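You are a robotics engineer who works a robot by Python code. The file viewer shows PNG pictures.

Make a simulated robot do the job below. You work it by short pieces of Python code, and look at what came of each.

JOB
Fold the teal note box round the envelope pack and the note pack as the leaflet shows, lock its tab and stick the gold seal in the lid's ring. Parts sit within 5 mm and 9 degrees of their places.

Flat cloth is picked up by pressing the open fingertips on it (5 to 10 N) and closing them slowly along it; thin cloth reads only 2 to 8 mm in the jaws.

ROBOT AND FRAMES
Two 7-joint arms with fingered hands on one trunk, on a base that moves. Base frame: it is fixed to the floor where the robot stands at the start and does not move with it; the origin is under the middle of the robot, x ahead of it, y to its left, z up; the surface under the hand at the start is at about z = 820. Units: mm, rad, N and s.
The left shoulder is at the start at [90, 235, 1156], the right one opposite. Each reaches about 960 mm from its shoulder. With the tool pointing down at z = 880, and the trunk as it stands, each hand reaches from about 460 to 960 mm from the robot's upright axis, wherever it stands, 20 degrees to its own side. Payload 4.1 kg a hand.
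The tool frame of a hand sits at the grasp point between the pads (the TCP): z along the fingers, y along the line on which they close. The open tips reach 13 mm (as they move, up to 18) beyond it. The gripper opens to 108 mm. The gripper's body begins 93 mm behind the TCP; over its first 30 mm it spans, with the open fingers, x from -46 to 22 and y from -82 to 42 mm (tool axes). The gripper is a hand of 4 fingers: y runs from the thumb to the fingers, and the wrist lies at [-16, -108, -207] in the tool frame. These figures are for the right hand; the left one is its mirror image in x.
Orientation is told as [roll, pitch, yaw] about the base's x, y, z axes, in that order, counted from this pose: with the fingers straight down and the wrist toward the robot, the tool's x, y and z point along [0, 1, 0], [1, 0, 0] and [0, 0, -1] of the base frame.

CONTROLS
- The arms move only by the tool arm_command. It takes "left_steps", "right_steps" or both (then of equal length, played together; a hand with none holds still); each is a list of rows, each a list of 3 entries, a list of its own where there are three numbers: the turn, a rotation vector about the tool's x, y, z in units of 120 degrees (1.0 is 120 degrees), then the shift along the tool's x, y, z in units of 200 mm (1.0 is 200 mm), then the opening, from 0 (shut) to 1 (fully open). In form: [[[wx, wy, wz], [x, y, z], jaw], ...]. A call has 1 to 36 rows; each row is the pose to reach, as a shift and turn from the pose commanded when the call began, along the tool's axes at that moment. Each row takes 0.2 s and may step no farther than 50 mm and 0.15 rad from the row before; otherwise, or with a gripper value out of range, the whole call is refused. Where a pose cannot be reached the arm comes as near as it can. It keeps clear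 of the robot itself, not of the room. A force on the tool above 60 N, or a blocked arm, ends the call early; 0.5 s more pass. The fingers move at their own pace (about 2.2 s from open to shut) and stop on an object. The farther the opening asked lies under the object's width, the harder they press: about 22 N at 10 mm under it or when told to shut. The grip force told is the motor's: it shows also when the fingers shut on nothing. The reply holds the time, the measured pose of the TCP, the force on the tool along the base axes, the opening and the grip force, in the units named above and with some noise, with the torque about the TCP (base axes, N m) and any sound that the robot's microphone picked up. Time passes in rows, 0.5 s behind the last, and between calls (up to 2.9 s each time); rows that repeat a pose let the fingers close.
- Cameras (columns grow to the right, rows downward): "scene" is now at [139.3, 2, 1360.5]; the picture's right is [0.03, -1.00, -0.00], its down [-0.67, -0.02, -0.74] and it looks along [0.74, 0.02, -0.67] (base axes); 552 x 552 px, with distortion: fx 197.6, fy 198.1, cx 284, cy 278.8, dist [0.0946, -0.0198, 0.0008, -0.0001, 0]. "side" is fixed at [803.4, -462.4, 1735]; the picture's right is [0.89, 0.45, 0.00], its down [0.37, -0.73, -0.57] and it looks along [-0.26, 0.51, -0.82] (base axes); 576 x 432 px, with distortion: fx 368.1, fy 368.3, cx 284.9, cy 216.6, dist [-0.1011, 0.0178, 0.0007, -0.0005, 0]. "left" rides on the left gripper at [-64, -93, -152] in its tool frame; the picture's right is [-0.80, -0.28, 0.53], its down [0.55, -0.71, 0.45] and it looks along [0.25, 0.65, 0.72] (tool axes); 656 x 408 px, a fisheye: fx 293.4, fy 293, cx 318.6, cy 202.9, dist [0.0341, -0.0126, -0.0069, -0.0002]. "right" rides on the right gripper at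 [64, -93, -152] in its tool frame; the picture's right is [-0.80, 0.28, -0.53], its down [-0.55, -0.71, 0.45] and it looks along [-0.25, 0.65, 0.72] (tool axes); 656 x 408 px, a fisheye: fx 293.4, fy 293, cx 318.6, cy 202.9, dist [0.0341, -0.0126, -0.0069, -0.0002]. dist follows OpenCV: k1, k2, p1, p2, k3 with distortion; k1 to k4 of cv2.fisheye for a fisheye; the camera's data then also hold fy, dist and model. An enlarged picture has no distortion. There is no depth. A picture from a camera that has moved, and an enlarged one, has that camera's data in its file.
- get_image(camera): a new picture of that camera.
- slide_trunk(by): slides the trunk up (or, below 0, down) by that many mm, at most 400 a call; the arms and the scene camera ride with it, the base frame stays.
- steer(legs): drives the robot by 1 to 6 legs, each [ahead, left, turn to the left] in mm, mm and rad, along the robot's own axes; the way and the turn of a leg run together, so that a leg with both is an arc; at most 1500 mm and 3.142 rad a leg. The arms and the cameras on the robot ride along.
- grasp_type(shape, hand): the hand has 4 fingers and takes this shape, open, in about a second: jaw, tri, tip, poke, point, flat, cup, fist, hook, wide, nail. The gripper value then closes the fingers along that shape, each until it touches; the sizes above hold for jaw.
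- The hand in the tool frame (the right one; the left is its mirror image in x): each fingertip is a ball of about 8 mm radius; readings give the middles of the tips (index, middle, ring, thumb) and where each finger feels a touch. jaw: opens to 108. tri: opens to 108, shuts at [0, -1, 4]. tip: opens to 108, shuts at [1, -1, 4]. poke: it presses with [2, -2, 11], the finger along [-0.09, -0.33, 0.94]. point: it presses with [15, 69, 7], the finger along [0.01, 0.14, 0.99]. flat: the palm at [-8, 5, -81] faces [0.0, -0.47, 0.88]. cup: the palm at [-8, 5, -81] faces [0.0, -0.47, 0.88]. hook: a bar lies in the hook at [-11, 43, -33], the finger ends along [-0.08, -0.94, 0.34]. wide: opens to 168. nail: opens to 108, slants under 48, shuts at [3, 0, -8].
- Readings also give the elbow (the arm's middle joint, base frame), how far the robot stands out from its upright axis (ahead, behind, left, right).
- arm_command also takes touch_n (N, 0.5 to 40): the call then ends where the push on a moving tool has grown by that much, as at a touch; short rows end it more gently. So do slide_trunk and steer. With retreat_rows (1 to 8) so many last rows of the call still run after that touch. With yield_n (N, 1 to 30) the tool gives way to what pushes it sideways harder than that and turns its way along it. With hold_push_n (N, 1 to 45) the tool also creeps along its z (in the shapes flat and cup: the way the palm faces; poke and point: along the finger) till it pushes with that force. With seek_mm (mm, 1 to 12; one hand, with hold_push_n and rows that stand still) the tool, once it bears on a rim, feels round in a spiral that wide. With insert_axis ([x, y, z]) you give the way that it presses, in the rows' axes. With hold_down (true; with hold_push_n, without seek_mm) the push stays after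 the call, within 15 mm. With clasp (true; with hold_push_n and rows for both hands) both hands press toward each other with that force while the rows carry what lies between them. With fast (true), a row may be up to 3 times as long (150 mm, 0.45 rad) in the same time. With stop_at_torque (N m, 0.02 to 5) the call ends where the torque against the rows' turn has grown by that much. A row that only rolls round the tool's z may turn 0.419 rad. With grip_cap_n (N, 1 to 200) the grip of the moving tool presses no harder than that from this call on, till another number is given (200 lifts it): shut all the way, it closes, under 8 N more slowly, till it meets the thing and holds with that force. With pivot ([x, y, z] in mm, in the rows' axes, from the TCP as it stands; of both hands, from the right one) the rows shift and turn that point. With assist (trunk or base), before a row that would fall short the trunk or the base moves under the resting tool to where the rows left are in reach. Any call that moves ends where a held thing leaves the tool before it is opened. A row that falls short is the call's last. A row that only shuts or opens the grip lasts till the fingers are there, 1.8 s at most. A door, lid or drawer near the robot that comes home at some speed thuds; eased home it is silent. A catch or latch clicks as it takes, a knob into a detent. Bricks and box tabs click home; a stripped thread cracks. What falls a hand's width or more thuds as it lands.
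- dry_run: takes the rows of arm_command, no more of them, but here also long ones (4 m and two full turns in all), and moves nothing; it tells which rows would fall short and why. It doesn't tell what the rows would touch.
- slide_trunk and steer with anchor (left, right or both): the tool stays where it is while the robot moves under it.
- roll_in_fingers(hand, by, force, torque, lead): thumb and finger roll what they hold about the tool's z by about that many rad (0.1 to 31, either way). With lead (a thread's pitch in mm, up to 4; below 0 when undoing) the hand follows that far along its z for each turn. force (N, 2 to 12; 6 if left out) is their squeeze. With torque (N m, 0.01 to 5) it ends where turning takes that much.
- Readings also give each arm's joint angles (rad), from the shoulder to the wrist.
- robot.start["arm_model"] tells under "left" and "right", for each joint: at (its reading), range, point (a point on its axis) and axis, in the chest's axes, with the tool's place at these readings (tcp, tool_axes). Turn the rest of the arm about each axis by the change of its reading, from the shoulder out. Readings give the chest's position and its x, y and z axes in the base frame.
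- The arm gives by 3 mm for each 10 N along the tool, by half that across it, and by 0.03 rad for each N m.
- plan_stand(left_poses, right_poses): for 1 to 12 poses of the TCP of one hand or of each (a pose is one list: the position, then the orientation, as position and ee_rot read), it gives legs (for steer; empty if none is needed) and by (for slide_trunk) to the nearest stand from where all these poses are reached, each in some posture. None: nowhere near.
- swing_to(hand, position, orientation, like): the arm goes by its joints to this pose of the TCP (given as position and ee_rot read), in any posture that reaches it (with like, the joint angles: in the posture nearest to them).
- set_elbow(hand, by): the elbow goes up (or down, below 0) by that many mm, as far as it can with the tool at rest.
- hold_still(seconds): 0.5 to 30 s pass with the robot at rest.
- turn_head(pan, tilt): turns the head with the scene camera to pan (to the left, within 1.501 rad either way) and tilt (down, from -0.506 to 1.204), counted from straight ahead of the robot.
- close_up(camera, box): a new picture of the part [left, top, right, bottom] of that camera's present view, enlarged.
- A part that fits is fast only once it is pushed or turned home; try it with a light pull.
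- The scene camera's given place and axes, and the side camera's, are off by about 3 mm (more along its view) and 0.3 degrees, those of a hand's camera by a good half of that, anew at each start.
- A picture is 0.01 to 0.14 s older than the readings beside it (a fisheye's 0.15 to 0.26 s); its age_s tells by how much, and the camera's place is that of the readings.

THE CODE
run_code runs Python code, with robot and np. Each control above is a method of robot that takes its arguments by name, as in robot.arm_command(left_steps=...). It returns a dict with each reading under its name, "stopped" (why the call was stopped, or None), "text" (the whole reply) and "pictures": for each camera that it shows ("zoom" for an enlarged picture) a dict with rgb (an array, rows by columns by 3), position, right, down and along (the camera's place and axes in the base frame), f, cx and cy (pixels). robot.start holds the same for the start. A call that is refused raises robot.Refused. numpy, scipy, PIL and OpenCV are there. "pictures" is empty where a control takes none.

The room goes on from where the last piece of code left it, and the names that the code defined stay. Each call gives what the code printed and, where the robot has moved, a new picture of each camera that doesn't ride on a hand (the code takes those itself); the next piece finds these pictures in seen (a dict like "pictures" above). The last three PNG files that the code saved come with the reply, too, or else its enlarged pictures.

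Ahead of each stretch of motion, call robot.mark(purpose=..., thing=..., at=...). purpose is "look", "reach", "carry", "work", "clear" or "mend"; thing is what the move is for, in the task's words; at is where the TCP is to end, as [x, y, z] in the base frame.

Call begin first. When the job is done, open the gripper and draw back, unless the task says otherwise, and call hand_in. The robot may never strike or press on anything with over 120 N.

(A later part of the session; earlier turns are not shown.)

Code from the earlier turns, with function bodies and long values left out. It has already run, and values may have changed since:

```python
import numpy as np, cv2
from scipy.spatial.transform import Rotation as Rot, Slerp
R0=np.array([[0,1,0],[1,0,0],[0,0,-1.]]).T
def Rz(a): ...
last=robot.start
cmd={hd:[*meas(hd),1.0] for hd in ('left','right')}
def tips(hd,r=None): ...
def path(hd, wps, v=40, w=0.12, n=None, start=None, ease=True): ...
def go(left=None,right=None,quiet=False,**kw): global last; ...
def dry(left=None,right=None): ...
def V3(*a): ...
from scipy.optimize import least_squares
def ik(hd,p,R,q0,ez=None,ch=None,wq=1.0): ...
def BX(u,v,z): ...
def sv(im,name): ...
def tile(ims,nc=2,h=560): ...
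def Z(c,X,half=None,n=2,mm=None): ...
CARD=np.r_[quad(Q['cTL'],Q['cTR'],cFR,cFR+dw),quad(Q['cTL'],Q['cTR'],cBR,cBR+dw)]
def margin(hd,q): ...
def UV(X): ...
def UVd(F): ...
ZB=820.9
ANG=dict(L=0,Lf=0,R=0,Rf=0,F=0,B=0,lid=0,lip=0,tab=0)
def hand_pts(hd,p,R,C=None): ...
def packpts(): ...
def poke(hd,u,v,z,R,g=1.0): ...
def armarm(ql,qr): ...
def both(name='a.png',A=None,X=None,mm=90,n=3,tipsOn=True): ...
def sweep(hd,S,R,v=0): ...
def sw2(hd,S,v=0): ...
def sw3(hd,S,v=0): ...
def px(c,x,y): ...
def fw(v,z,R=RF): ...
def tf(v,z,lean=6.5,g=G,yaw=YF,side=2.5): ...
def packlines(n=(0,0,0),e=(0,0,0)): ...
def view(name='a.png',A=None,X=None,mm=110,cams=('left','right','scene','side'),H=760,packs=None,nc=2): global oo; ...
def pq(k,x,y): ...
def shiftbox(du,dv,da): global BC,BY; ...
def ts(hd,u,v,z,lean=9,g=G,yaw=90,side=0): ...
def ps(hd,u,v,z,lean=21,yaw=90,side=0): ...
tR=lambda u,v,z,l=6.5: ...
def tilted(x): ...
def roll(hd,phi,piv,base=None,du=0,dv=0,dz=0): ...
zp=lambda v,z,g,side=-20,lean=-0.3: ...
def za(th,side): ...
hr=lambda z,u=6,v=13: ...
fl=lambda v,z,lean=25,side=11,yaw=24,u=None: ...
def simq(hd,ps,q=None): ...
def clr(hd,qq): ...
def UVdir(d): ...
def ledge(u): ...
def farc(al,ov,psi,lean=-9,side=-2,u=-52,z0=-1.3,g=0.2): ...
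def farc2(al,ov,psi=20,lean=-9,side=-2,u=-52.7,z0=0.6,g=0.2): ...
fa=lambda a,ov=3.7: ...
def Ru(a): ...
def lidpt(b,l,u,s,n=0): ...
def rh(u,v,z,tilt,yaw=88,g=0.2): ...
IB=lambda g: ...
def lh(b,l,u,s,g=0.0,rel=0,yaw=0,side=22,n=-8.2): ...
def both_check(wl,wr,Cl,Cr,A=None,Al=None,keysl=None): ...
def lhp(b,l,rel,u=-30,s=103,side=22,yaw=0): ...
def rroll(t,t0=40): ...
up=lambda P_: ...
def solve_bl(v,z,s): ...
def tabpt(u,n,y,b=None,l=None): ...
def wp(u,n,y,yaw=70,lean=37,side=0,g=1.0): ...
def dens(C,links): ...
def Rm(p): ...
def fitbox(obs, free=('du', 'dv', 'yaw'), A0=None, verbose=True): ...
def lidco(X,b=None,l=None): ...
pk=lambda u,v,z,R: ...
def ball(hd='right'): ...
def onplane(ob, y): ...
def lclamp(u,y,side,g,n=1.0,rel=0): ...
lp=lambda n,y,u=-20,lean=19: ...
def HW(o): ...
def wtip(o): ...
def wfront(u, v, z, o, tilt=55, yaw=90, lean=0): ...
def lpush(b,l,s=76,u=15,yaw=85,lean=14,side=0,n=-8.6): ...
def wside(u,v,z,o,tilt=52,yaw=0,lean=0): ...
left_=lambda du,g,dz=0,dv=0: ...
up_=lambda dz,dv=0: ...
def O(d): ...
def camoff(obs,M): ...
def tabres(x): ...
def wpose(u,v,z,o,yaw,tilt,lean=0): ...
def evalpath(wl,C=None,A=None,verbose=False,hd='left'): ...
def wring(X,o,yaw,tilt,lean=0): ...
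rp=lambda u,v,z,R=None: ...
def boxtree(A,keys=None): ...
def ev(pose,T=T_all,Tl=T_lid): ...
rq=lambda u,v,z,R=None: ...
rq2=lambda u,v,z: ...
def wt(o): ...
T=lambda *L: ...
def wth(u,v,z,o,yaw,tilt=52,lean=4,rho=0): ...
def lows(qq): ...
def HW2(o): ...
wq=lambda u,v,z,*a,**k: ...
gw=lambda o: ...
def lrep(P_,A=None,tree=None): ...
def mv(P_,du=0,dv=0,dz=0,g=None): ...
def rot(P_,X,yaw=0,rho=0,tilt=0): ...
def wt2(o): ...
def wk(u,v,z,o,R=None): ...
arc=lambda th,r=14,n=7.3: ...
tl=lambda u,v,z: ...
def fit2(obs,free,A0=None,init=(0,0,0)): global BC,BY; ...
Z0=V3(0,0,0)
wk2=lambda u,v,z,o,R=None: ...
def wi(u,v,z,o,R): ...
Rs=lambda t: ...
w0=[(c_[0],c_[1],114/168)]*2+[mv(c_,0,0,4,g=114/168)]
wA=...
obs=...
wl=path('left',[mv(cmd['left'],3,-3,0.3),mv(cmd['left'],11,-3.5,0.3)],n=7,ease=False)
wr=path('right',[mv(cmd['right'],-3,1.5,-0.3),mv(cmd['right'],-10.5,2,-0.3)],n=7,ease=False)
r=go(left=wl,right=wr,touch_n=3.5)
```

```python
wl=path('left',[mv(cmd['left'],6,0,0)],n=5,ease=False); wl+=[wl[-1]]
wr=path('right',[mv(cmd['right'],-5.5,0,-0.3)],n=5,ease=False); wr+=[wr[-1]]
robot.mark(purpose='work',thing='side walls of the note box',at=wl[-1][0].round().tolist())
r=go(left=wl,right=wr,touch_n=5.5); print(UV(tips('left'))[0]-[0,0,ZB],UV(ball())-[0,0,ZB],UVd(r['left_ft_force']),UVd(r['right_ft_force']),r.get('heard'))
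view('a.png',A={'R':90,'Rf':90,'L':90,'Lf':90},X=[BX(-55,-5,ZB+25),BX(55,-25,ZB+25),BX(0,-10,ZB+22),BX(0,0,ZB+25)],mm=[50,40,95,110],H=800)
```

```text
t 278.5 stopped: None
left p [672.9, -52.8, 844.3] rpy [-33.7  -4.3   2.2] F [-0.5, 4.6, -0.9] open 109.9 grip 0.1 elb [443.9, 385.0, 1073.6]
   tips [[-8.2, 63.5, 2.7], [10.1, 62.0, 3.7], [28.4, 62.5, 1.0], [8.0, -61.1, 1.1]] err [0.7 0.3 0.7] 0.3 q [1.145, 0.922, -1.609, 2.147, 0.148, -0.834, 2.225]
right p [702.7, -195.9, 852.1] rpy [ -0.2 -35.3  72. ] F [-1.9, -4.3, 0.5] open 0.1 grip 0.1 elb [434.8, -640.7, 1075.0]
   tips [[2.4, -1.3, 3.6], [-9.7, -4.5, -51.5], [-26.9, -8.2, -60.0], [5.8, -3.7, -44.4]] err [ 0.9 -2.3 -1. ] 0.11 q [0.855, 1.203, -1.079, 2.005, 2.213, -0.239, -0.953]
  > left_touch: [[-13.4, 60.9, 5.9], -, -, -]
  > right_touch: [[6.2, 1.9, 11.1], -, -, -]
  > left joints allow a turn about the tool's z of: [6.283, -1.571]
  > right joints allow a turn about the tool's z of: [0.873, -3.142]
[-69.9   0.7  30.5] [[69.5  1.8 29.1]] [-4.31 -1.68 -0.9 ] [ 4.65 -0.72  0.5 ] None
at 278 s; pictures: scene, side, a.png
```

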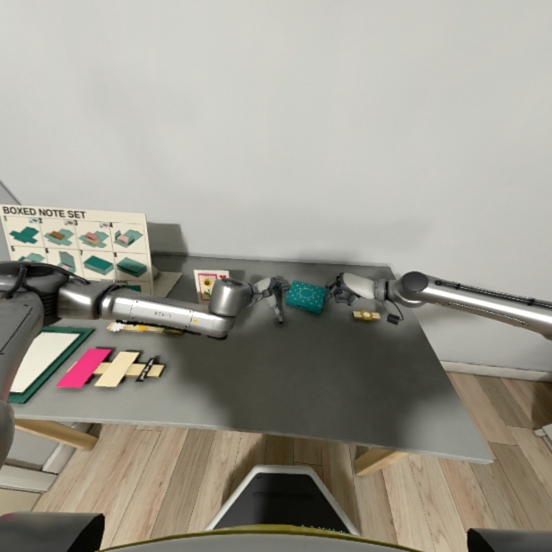

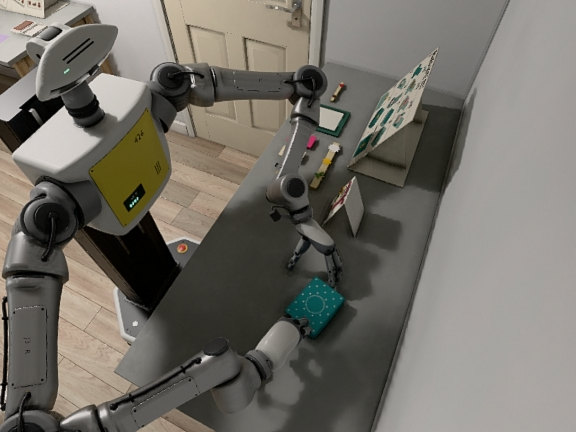

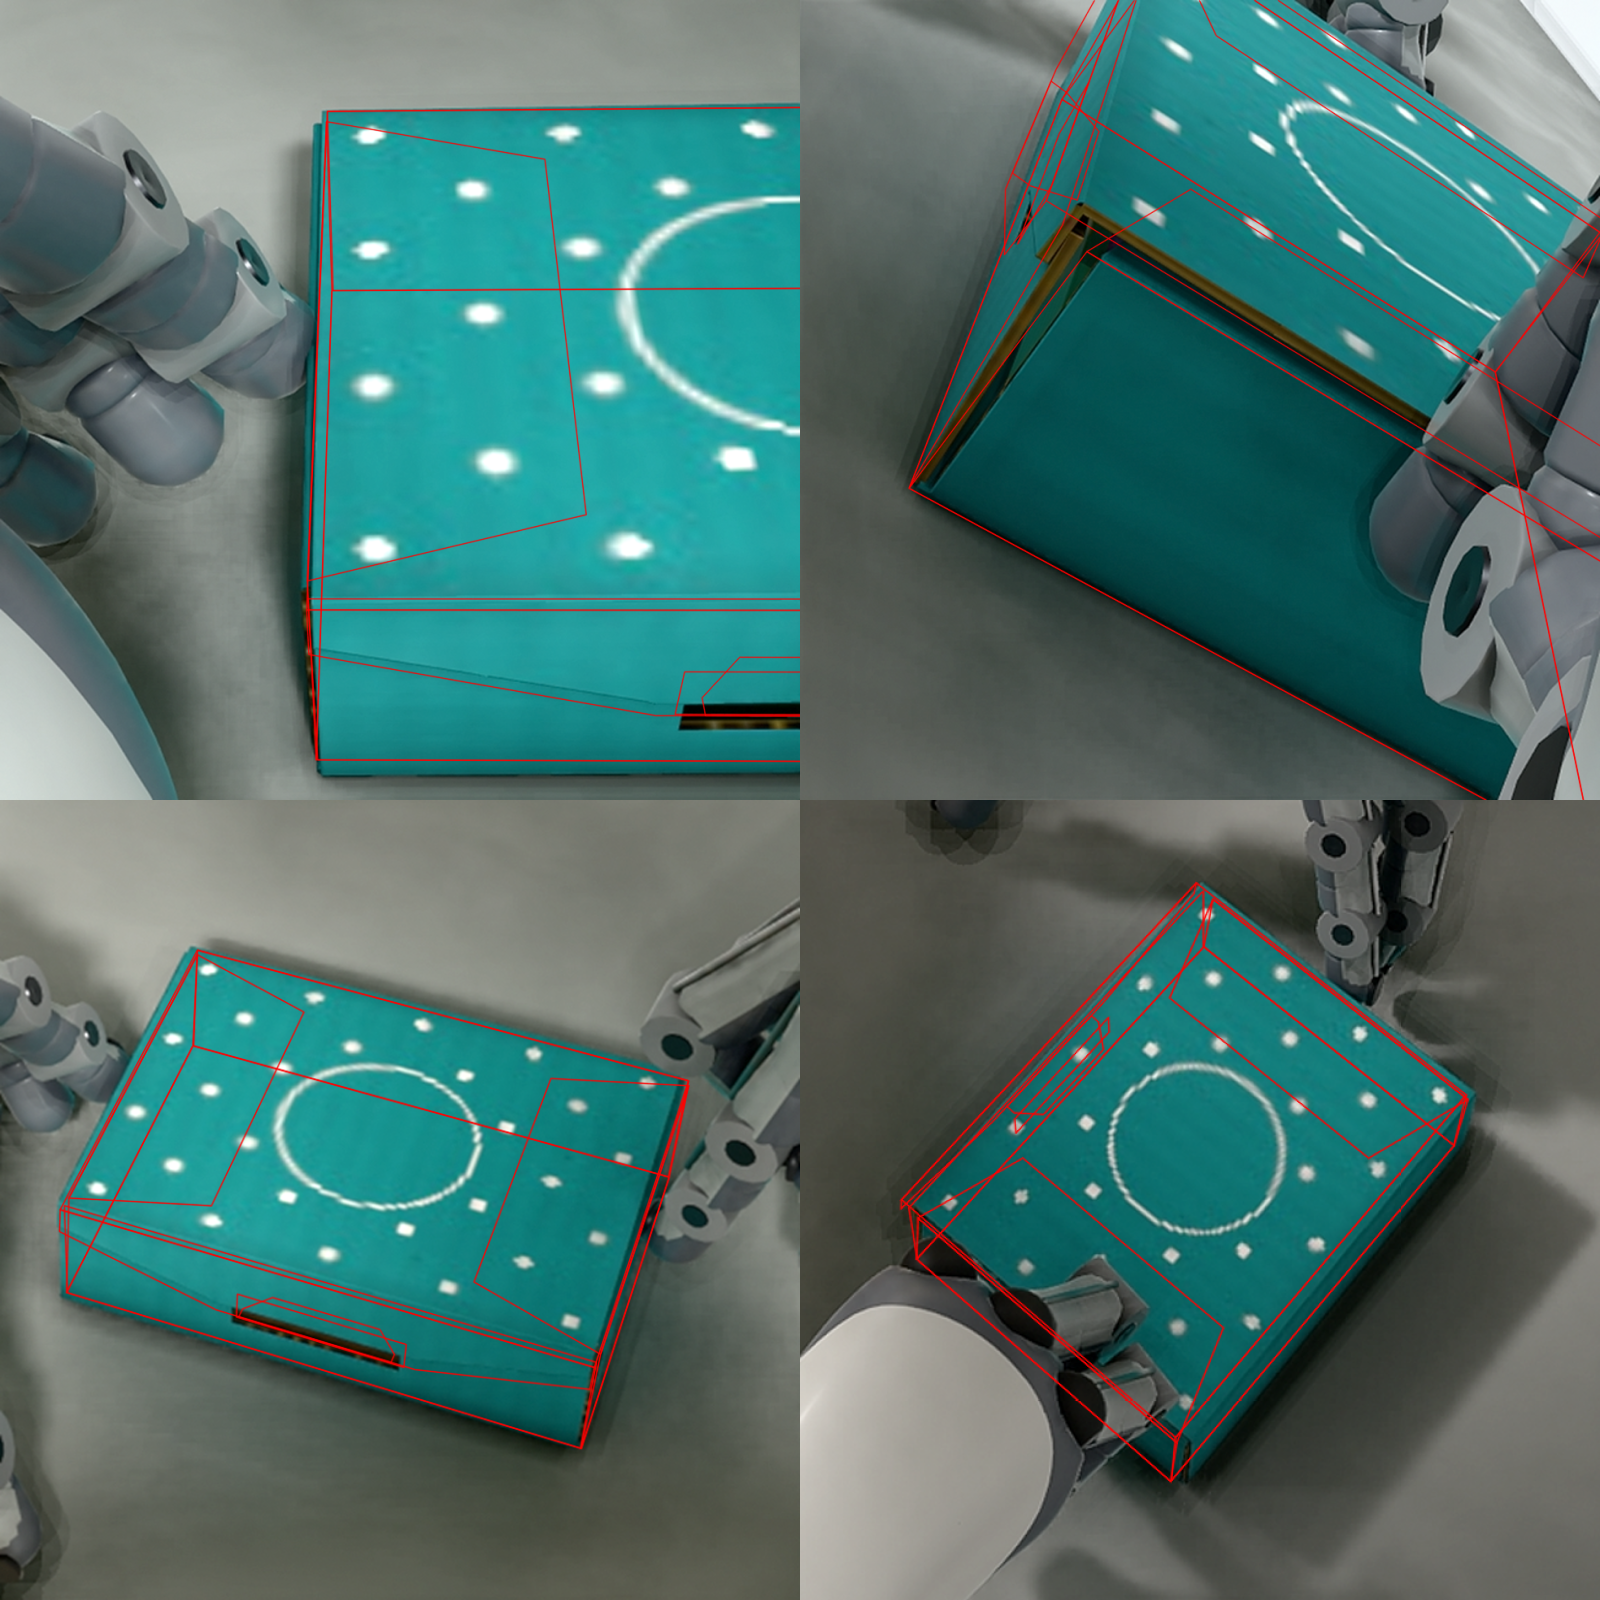

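```python
wl=path('left',[mv(cmd['left'],2,0,-0.3)],n=3,ease=False); wl+=[wl[-1]]
wr=path('right',[mv(cmd['right'],-1.8,0,0)],n=3,ease=False); wr+=[wr[-1]]
robot.mark(purpose='work',thing='side walls of the note box',at=wl[-1][0].round().tolist())
r=go(left=wl,right=wr,touch_n=4); print(UV(tips('left'))[0]-[0,0,ZB],UV(ball())-[0,0,ZB],UVd(r['left_ft_force']),UVd(r['right_ft_force']),r.get('heard'))
view('a.png',A={'R':92,'Rf':88,'L':92,'Lf':88,'B':90,'lid':90,'F':87,'lip':90},X=[BX(-55,-5,ZB+25),BX(55,-25,ZB+25),BX(0,-10,ZB+22),BX(0,0,ZB+25)],mm=[50,40,95,110],H=800)
```

```text
t 279.8 stopped: None
left p [673.5, -52.0, 845.5] rpy [-33.7  -4.4   2.9] F [2.4, 7.3, -0.3] open 108.6 grip 0.2 elb [442.3, 383.6, 1071.9]
   tips [[-8.7, 61.0, 3.9], [10.1, 62.0, 3.7], [28.4, 62.5, 1.0], [8.0, -61.1, 1.1]] err [1.8 3.  2.2] 0.92 q [1.143, 0.918, -1.606, 2.149, 0.148, -0.848, 2.229]
right p [703.0, -195.4, 852.2] rpy [ -0.3 -35.   72. ] F [-2.0, -7.4, 0.1] open 0.1 grip 0.0 elb [430.2, -639.0, 1073.3]
   tips [[2.4, -1.3, 3.6], [-9.7, -4.5, -51.5], [-26.9, -8.2, -60.0], [5.8, -3.7, -44.4]] err [ 0.7 -3.5 -0.9] 0.39 q [0.859, 1.201, -1.08, 2.005, 2.211, -0.237, -0.949]
  > left_touch: [[-11.6, 60.4, 6.0], -, -, -]
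  > right_touch: [[6.6, 2.4, 10.3], -, -, -]
  > left joints allow a turn about the tool's z of: [6.283, -1.571]
  > right joints allow a turn about the tool's z of: [0.873, -3.142]
[-69.8  -1.1  30.9] [[68.9  2.  29.2]] [-7.67  0.42 -0.3 ] [ 7.67 -0.01  0.1 ] None
at 280 s; pictures: scene, side, a.png
```

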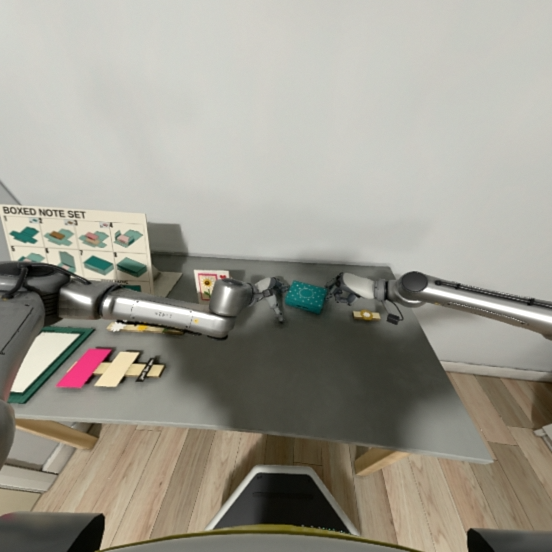

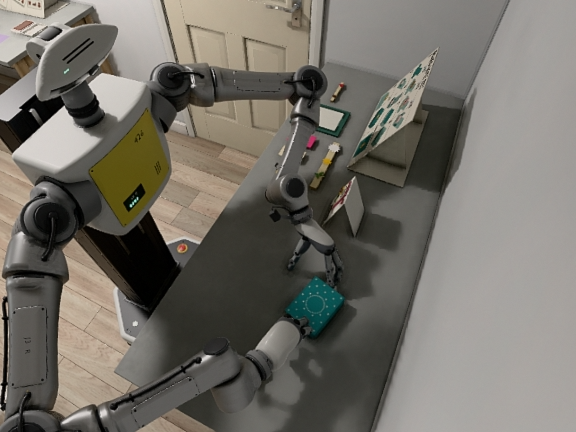

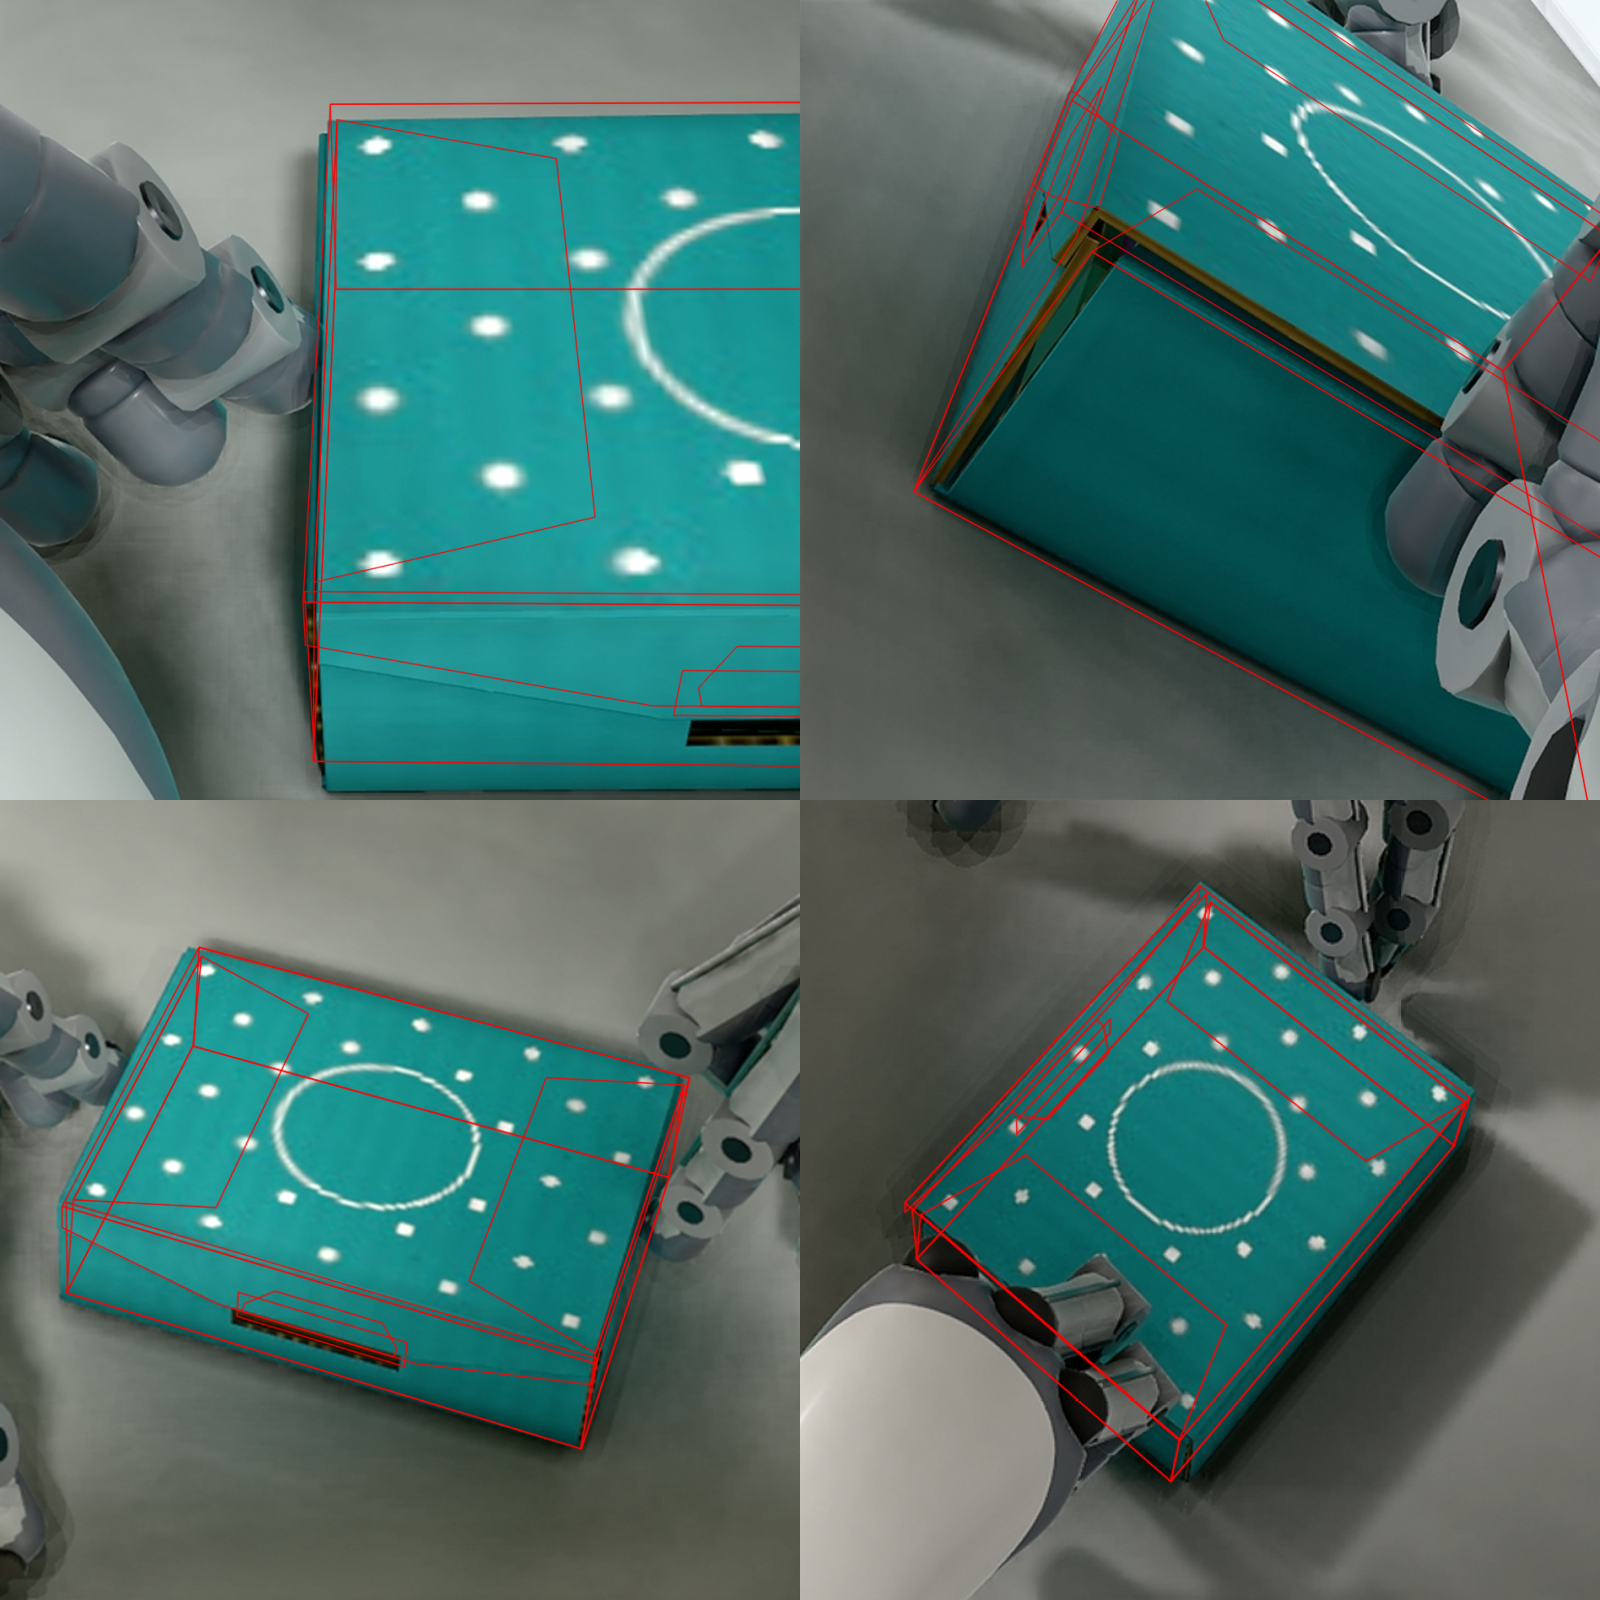

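```python
wl=path('left',[mv(cmd['left'],-6,0,0),mv(cmd['left'],-19,0,4)],n=5)
wr=path('right',[mv(cmd['right'],6,0,0),mv(cmd['right'],19,0,6)],n=5)
robot.mark(purpose='clear',thing='side walls of the note box',at=wr[-1][0].round().tolist())
r=go(left=wl,right=wr); print(UV(tips('left'))[0]-[0,0,ZB],UV(ball())-[0,0,ZB],r.get('heard'))
ANG.update(R=90,Rf=90,L=90,Lf=90,B=90,lid=90,F=87,lip=90)
view('a.png',X=[BX(-55,-5,ZB+25),BX(55,-15,ZB+25),BX(0,-10,ZB+22),BX(0,0,ZB+25)],mm=[50,50,85,100],H=900)
```

```text
t 281.3 stopped: None
left p [676.5, -39.0, 847.9] rpy [-33.7  -4.4   1.7] F [-0.5, 0.2, 0.3] open 108.5 grip 0.1 elb [434.4, 392.1, 1080.7]
   tips [[-9.3, 57.8, 5.0], [10.1, 62.0, 3.7], [28.4, 62.5, 1.0], [8.0, -61.1, 1.1]] err [-0.2 -2.3  0.6] 0.32 q [1.143, 0.958, -1.6, 2.143, 0.164, -0.789, 2.201]
right p [698.8, -210.6, 859.2] rpy [ -0.2 -35.1  72. ] F [-1.2, 0.6, -0.4] open 0.1 grip 0.0 elb [418.5, -647.9, 1074.4]
   tips [[1.6, 4.9, 4.7], [-9.7, -4.5, -51.5], [-26.9, -8.2, -60.0], [5.8, -3.7, -44.4]] err [ 1.4 -0.4  0.1] 0.2 q [0.805, 1.23, -1.012, 2.018, 2.234, -0.279, -0.972]
  > left joints allow a turn about the tool's z of: [6.283, -1.571]
  > right joints allow a turn about the tool's z of: [1.047, -3.142]
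[-79.9  -4.1  32.5] [[84.7  1.9 36.2]] None
at 281 s; pictures: scene, side, a.png
```

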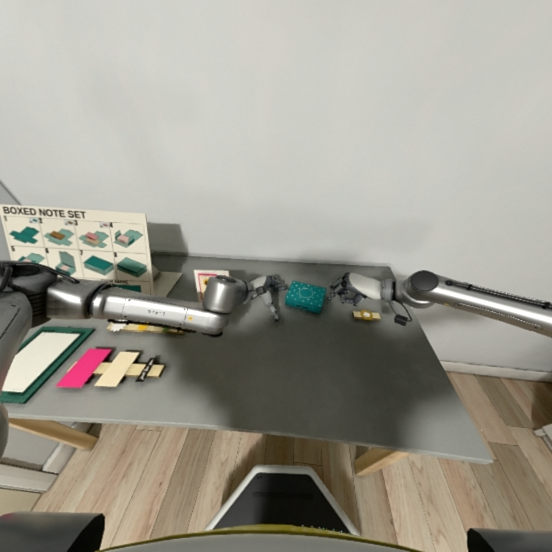

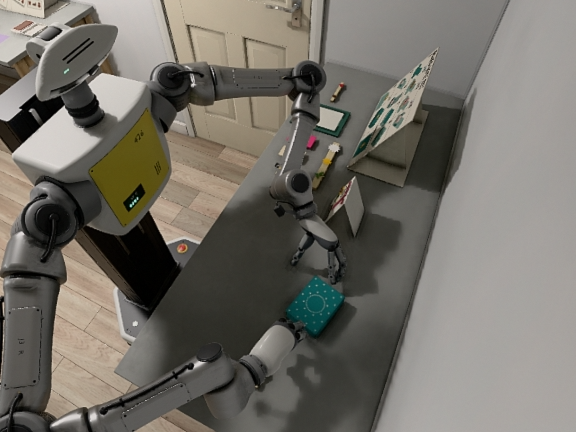

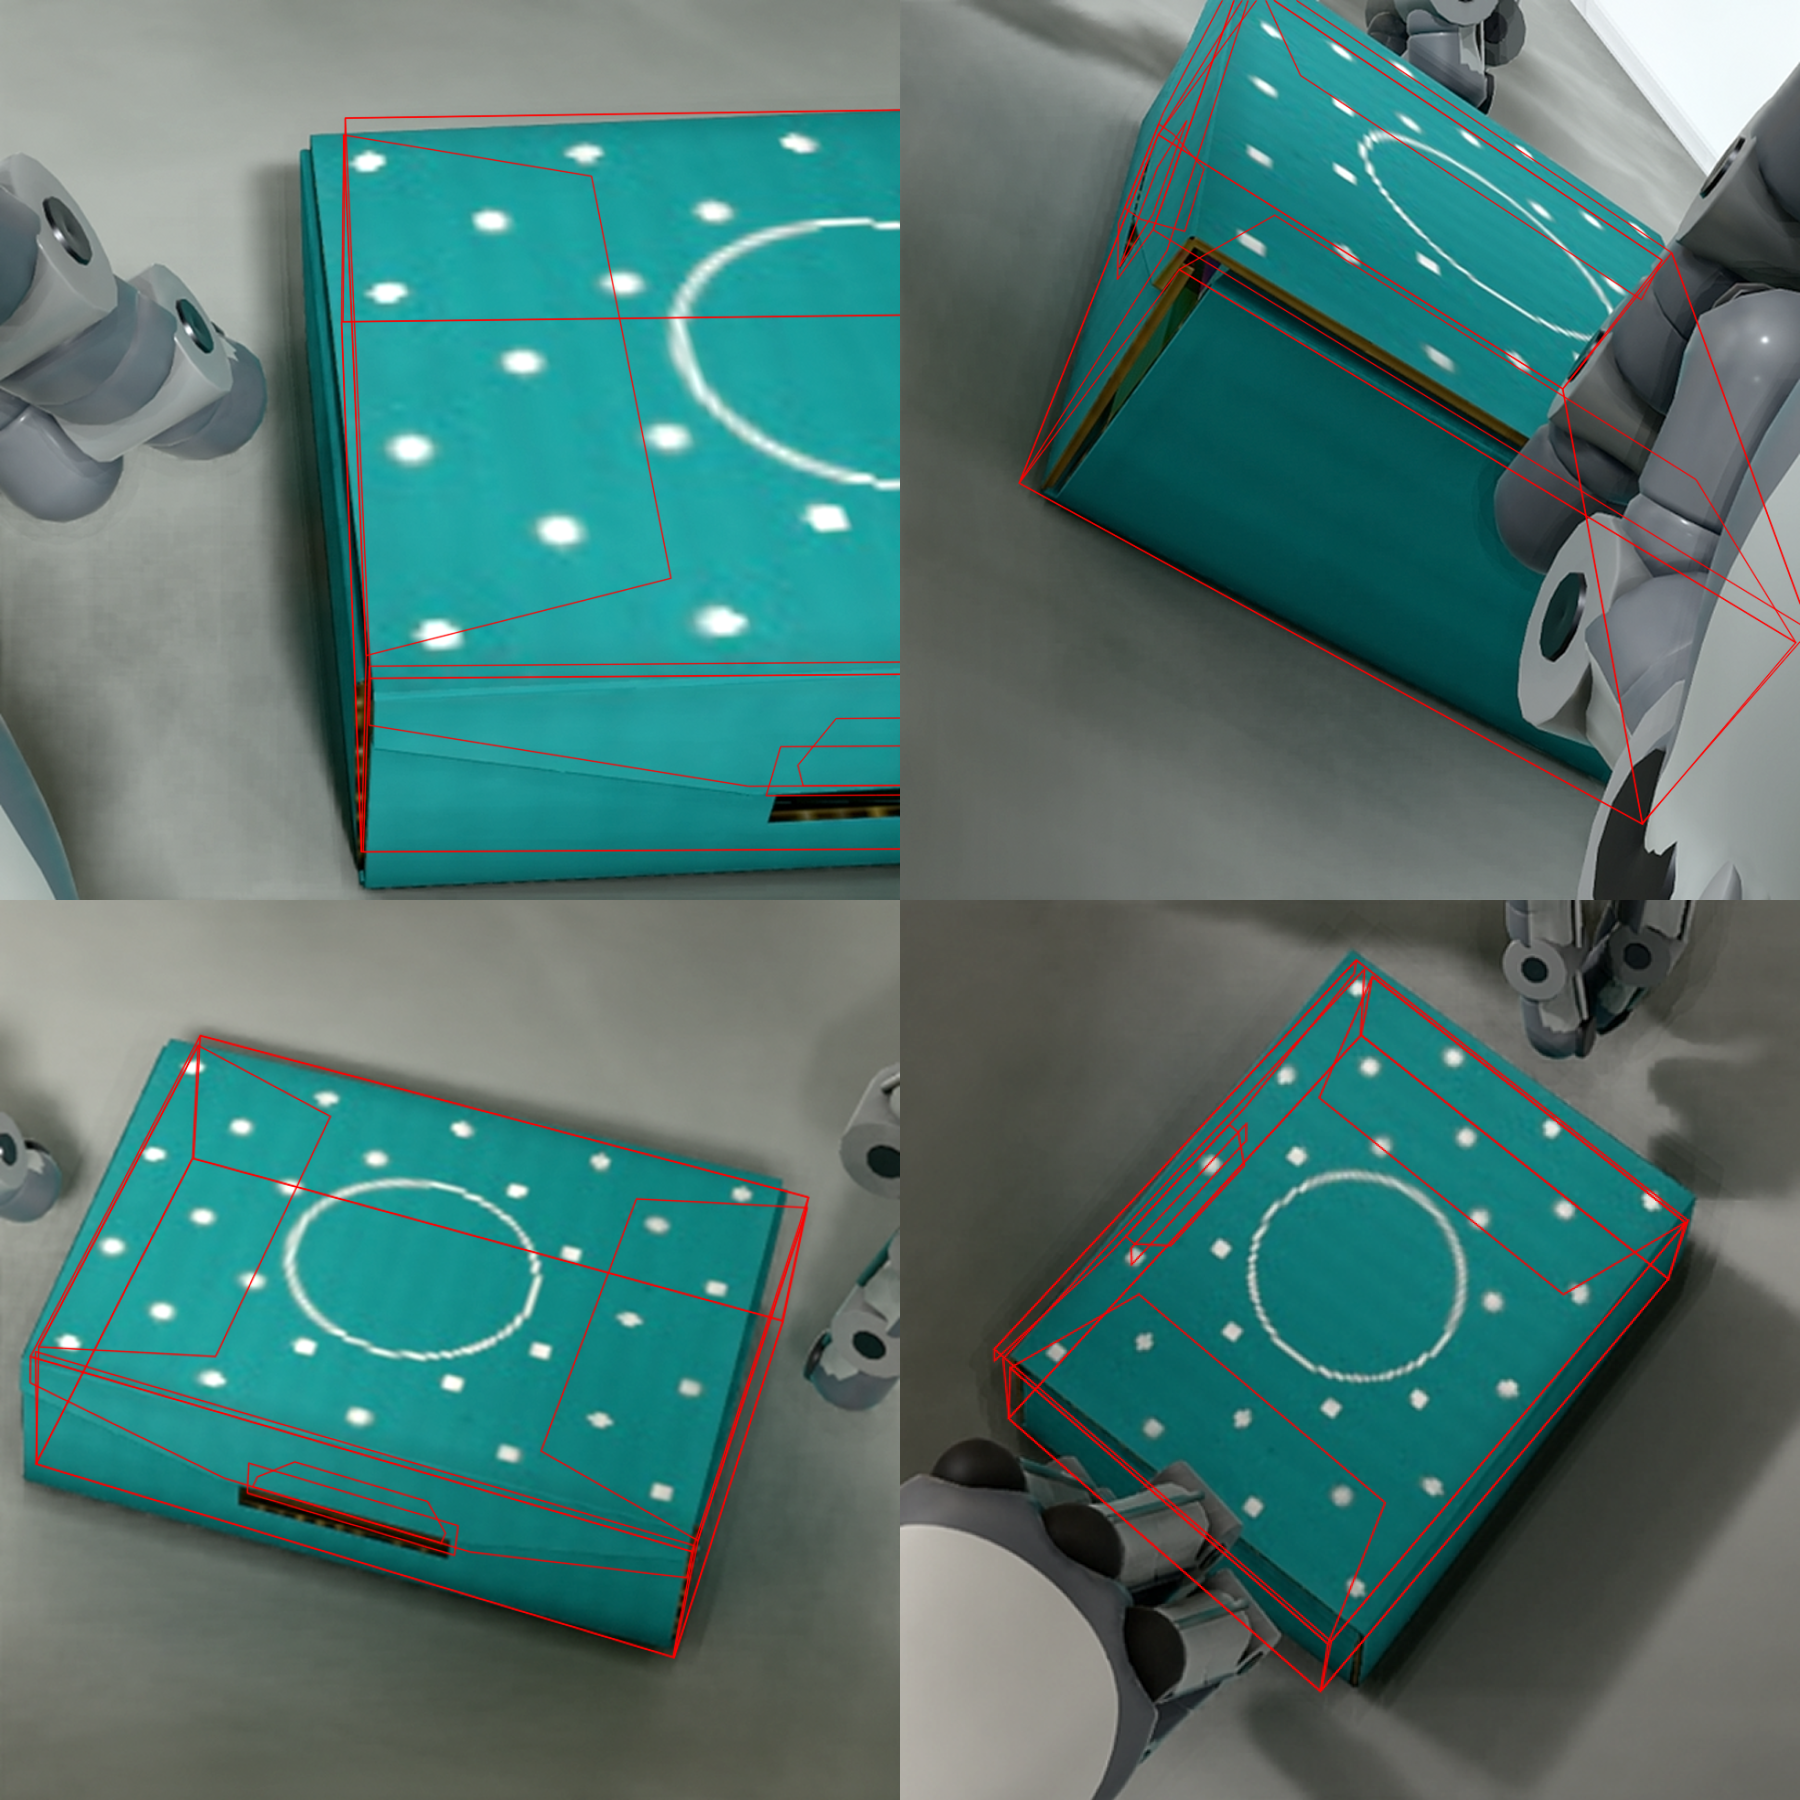

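```python
import cv2
def ortho(z,X,half,zz,res=8):
    n=int(2*half*res); g=(np.arange(n)+.5)/res-half
    Pw=np.stack([X[0]-g[:,None]+0*g[None],X[1]-g[None]+0*g[:,None],np.full((n,n),zz)],-1).reshape(-1,3)
    d=Pw-np.array(z['position']); a=d@np.array(z['along']); u=z['cx']+z['f']*(d@np.array(z['right']))/a; v=z['cy']+z['f']*(d@np.array(z['down']))/a
    return cv2.remap(z['rgb'],u.reshape(n,n).astype('f4'),v.reshape(n,n).astype('f4'),cv2.INTER_CUBIC)
def o2w(X,half,c,r_,res=8): return np.array([X[0]-((r_+.5)/res-half),X[1]-((c+.5)/res-half)])
def circfit(P2):
    s=least_squares(lambda x:np.hypot(P2[:,0]-x[0],P2[:,1]-x[1])-x[2],[*P2.mean(0),22],loss='cauchy',f_scale=0.6); return s.x
Xr=BX(-2,0,856.2); ims=[]
for c in ('scene','side','left'):
    z=Z(c,Xr,n=3,mm=45 if c!='side' else 60); im=ortho(z,Xr,36,856.2); ims.append(im)
    rr,cc=np.nonzero(im[...,0].astype(int)>np.median(im[...,0])+60); P2=np.array([o2w(Xr,36,a,b) for a,b in zip(cc[::5],rr[::5])]); d=np.hypot(*(P2-Xr[:2]).T); P2=P2[(d>18)&(d<27)]
    print(c,circfit(P2).round(1))
Xs=V3(667.3,-320.6,832)
for c in ('scene','left'):
    z=Z(c,Xs,n=3,mm=45); ims.append(ortho(z,Xs,36,832.3))
z=Z('scene',V3(540,400,835),n=3,mm=110); ims.append(cv2.resize(z['rgb'],(576,576)))
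sv(tile(ims,3,576),'a.png')
z=robot.close_up(camera='scene',box=[0,235,160,315])['pictures']['zoom']; sv(cv2.resize(z['rgb'],None,fx=2.5,fy=2.5,interpolation=cv2.INTER_CUBIC),'b.png')
```

```text
scene [ 716.7 -122.3   22.9]
side [ 717.2 -122.7   23.2]
left [ 715.9 -123.    22.9]
at 281 s; pictures: a.png, b.png
```

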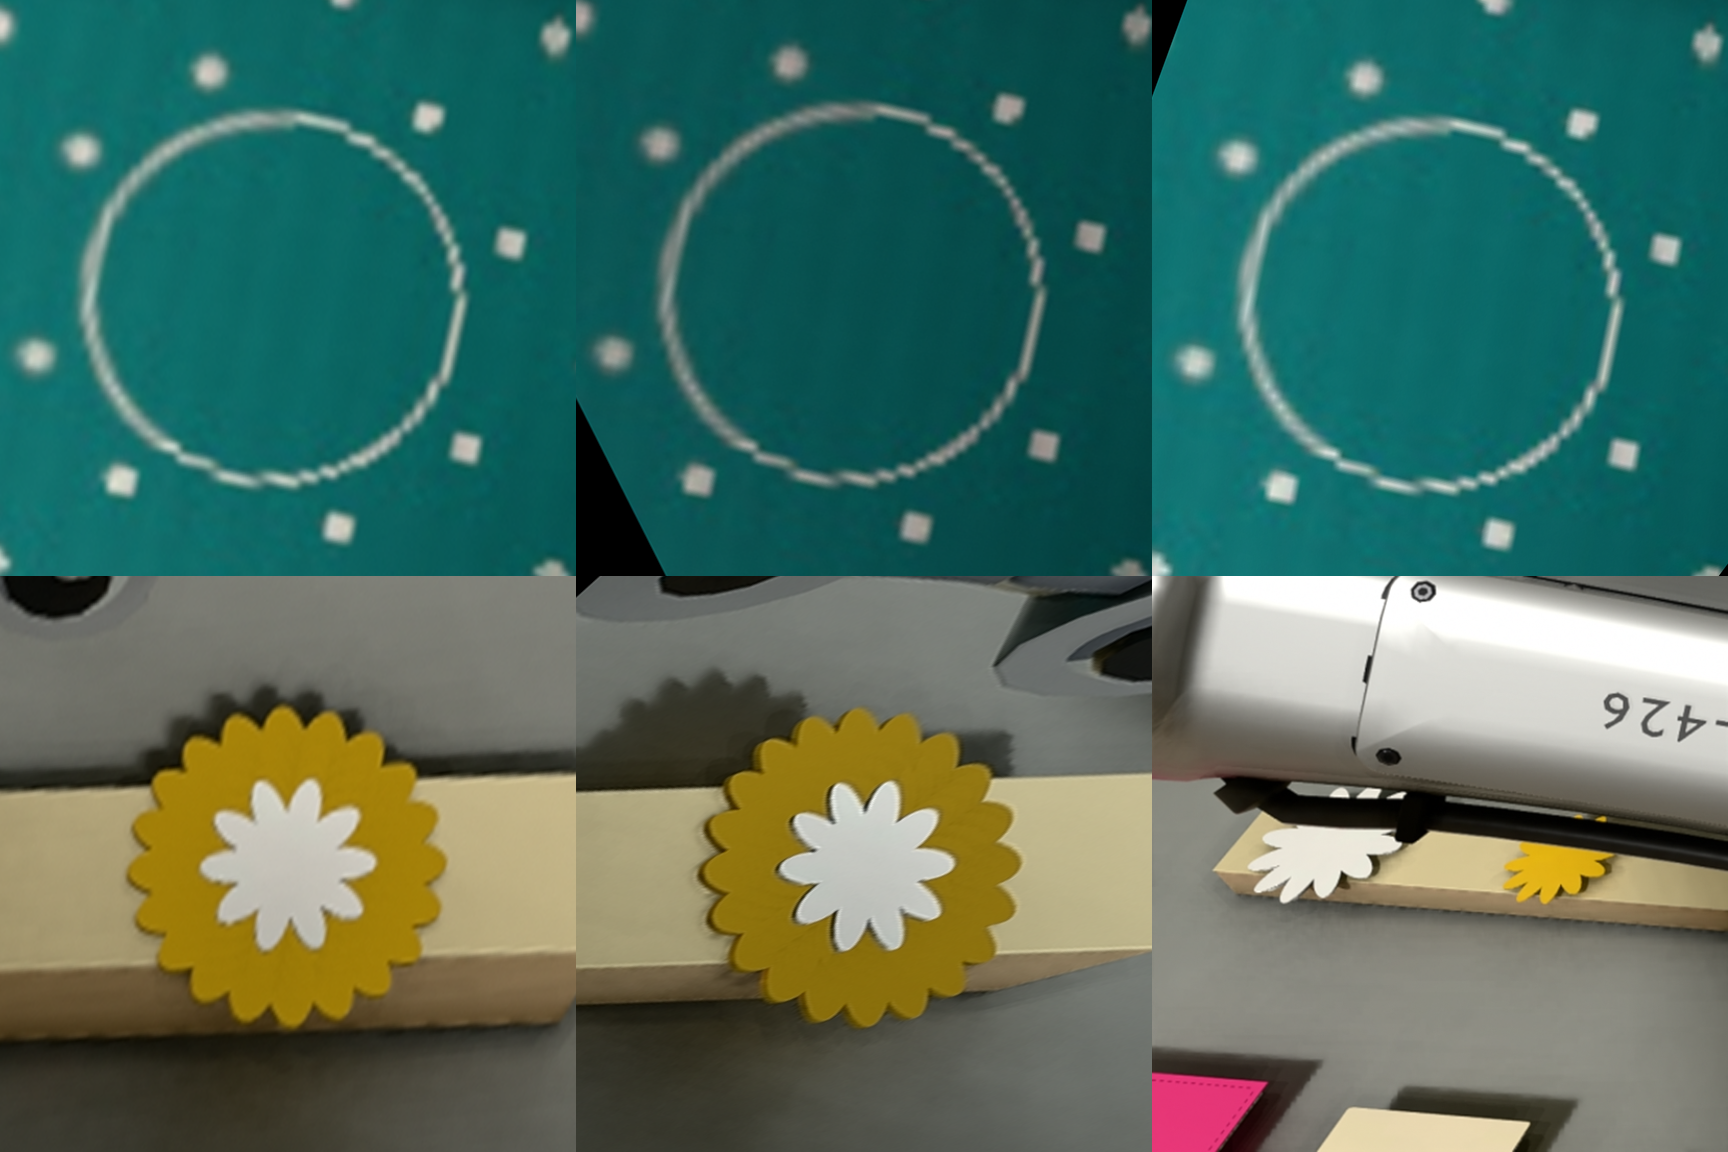

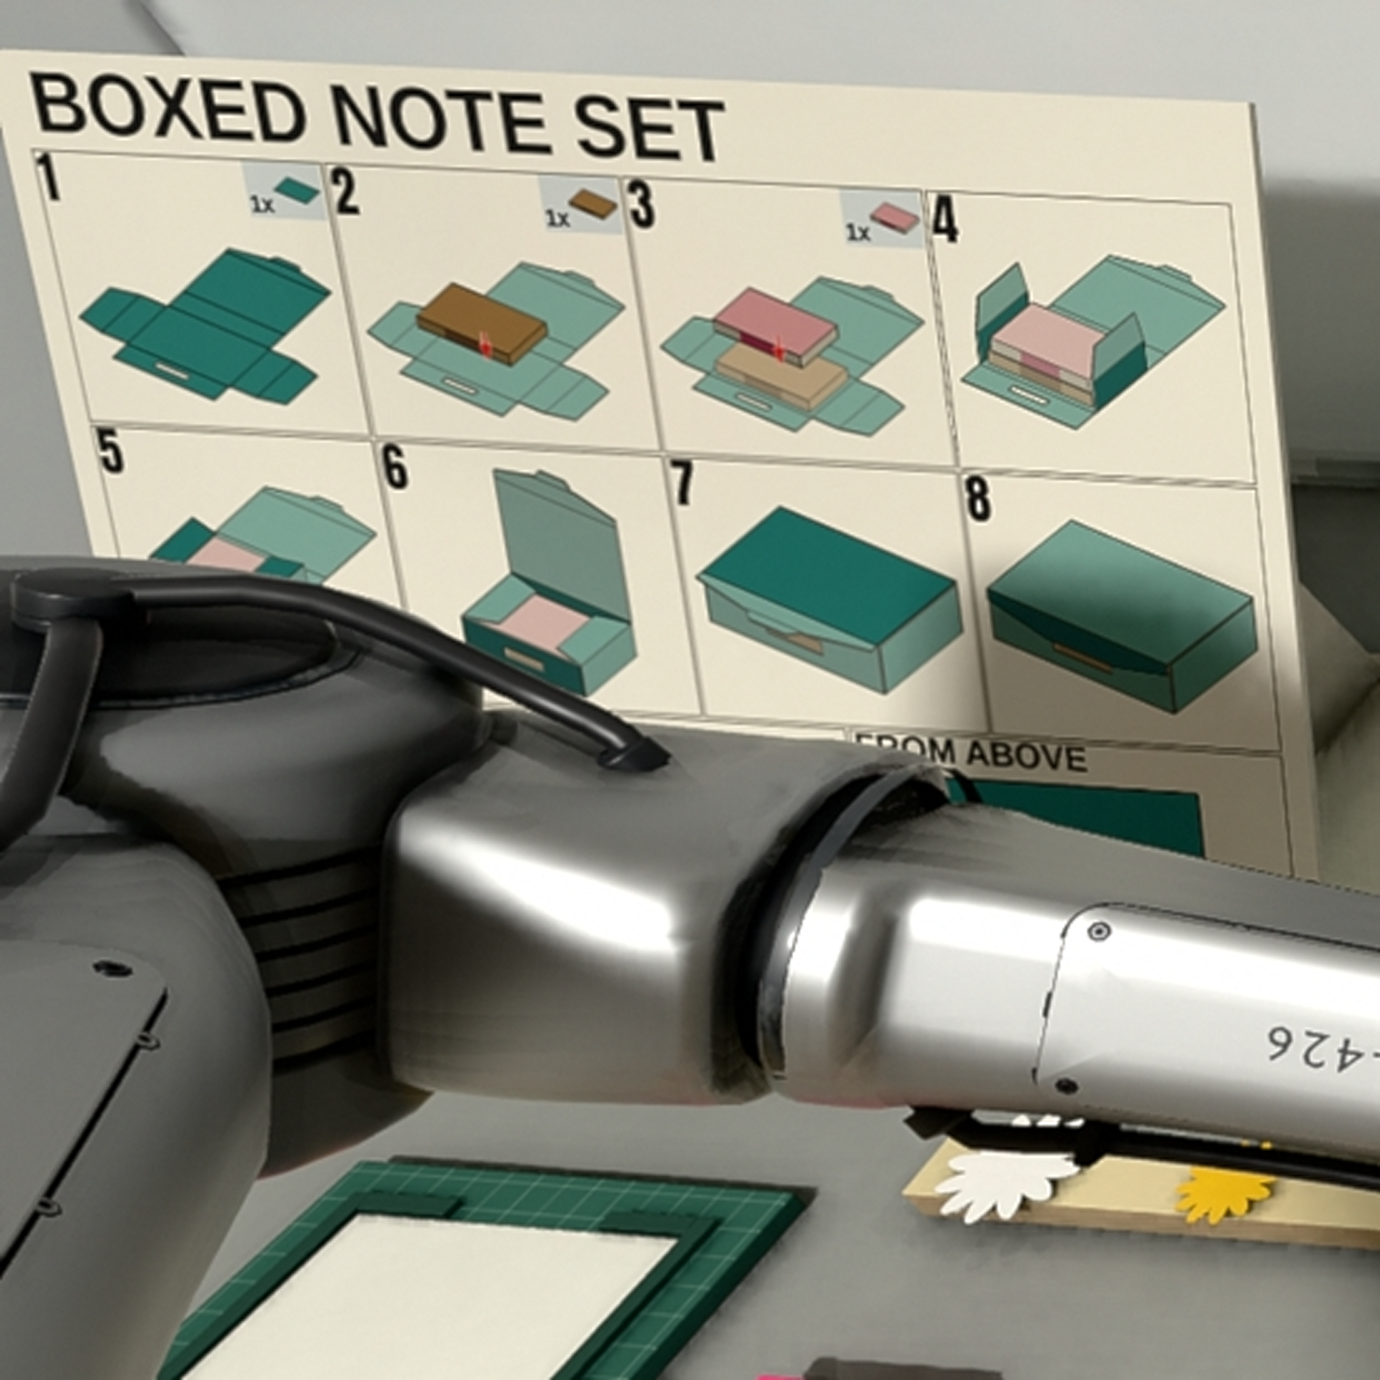

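```python
obs=O({'a':[('lid',0,311,136),('base',0,366,888),('L',1,357,683),('L',2,301,151),('lid',1,375,694)],
 'b':[('R',1,1208,290),('lid',2,1190,237),('base',1,1043,492)],
 'c':[('base',1,671,1646),('lid',3,771,1177),('base',0,24,1476),('L',2,165,1047),('lid',0,172,1040)],
 'd':[('lid',1,1352,950),('lid',0,1695,1198),('base',2,1355,1686)]})
fit2(obs,('du','dv','yaw','R','L','B'),init=(-2,0,0))
RING=V3(716.6,-122.7,856.2); SEALC=V3(667.1,-320.7,831.8); print(UV(RING))
Rdn=lambda yaw: Rz(yaw)@R0
Rs0=Rdn(2); Rr0=cmd['right'][1]; Rh=Slerp([0,1],Rot.from_matrix([Rr0,Rs0])); Rs=lambda t:Rh(t).as_matrix()
p0=cmd['right'][0]
wr=path('right',[(p0+V3(-3,-20,35),Rs(0.12),1.0),(V3(680,-280,915),Rs(0.6),1.0),(SEALC+V3(0,0,62),Rs0,1.0)],v=30,w=0.13)
pL=cmd['left'][0]; RL=cmd['left'][1]; RLf=rot((Z0,RL,0),Z0,-12,0,-14)[1]
wl=path('left',[(pL+V3(-8,12,30),RL,110/168),(V3(590,20,950),RLf,1.0)],n=len(wr))
T_all=boxtree({}); qq=np.array(last['right_joint angles']); ql=np.array(last['left_joint angles'])
for P_,Q_ in zip(wr,wl):
    qq,e,J=ik('right',P_[0],P_[1],qq); ql,e2,J2=ik('left',Q_[0],Q_[1],ql)
    H=hand_pts('left',Q_[0],Q_[1],HW2(Q_[2]*168))
    print(P_[0].round(),np.round(ev(P_,T_all,T_all)).astype(int)[[0,3,4]],clr('right',qq),round(margin('right',qq),2),'| L',clr('left',ql),round(min(T_all.query(c)[0]-r_ for c,r_ in H.values())),round(min(np.linalg.norm(CARD-c,axis=1).min()-r_ for c,r_ in H.values())),round(margin('left',ql),2))
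print(qq.round(2)); dry(left=wl,right=wr)
```

```text
[ 718.04 -124.09  820.86] -15.06
{'du': -0.9, 'dv': -0.1, 'yaw': 3.1, 'R': 87.0, 'L': 89.1, 'B': 89.1} [1.  1.4 0.1 0.1 0.6 0.4 0.  0.4 0.9 2.5 0.6 0.3 0.6 1.2 1.2 2. ]
[ 718.17 -123.19  820.86] -11.99
[[ -0.2  -1.6 856.2]]
[ 697. -213.  864.] [30 44 20] (377, 90, 210) 0.49 | L (56, 71, 244) 13 46 0.38
[ 696. -221.  880.] [45 61 32] (382, 108, 213) 0.44 | L (54, 78, 246) 17 45 0.36
[ 694. -232.  895.] [64 78 47] (389, 125, 217) 0.38 | L (53, 89, 248) 25 43 0.34
[ 692. -243.  902.] [76 85 57] (393, 134, 222) 0.3 | L (51, 100, 253) 35 43 0.31
[ 689. -252.  908.] [86 90 67] (396, 141, 227) 0.1 | L (51, 112, 260) 48 47 0.26
[ 686. -261.  912.] [95 94 70] (399, 147, 231) 0.02 | L (54, 124, 268) 62 51 0.22
[ 683. -270.  914.] [99 96 67] (402, 152, 235) 0.02 | L (60, 135, 277) 75 51 0.17
[ 680. -278.  915.] [99 97 62] (411, 149, 236) 0.02 | L (69, 145, 288) 89 53 0.13
[ 678. -288.  914.] [99 96 57] (423, 143, 235) 0.02 | L (80, 155, 299) 101 54 0.08
[ 675. -297.  911.] [99 92 51] (434, 134, 236) 0.02 | L (94, 164, 311) 114 53 0.03
[ 672. -306.  906.] [99 87 43] (446, 123, 237) 0.02 | L (108, 173, 324) 127 50 0.02
[ 669. -314.  900.] [99 80 35] (457, 112, 239) 0.02 | L (118, 179, 332) 138 48 0.02
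[ 668. -319.  895.] [99 76 30] (464, 105, 240) 0.02 | L (118, 181, 331) 144 47 0.02
[ 667. -321.  894.] [99 74 29] (466, 102, 241) 0.02 | L (118, 182, 330) 146 46 0.02
[ 2.02  1.22 -2.55  2.23  2.84  0.51 -0.4 ]
left hand would fall short: row 13, 14 (row 13: joint 3, 4, 7 at its end (1 is at the shoulder); short by 9.0 mm and 0.017 rad; another posture of the arm reaches the last pose; with assist the robot looks for a place from which the rows are in reach)
right hand would fall short: row 8, 9, 10, 11, 12, 13, 14 (row 8: joint 3, 5 at its end (1 is at the shoulder); short by 5.0 mm and 0.07 rad; another posture of the arm reaches the last pose; with assist the robot looks for a place from which the rows are in reach)
left fingertips at the last pose, as now bent (base frame): [[648.0, 22.0, 956.0], [649.0, 41.0, 951.0], [645.0, 59.0, 948.0], [529.0, 13.0, 937.0]]
right fingertips at the last pose, as now bent (base frame): [[672.0, -319.0, 891.0], [664.0, -331.0, 946.0], [661.0, -348.0, 954.0], [664.0, -315.0, 939.0]]
at 281 s; pictures: scene, side
```

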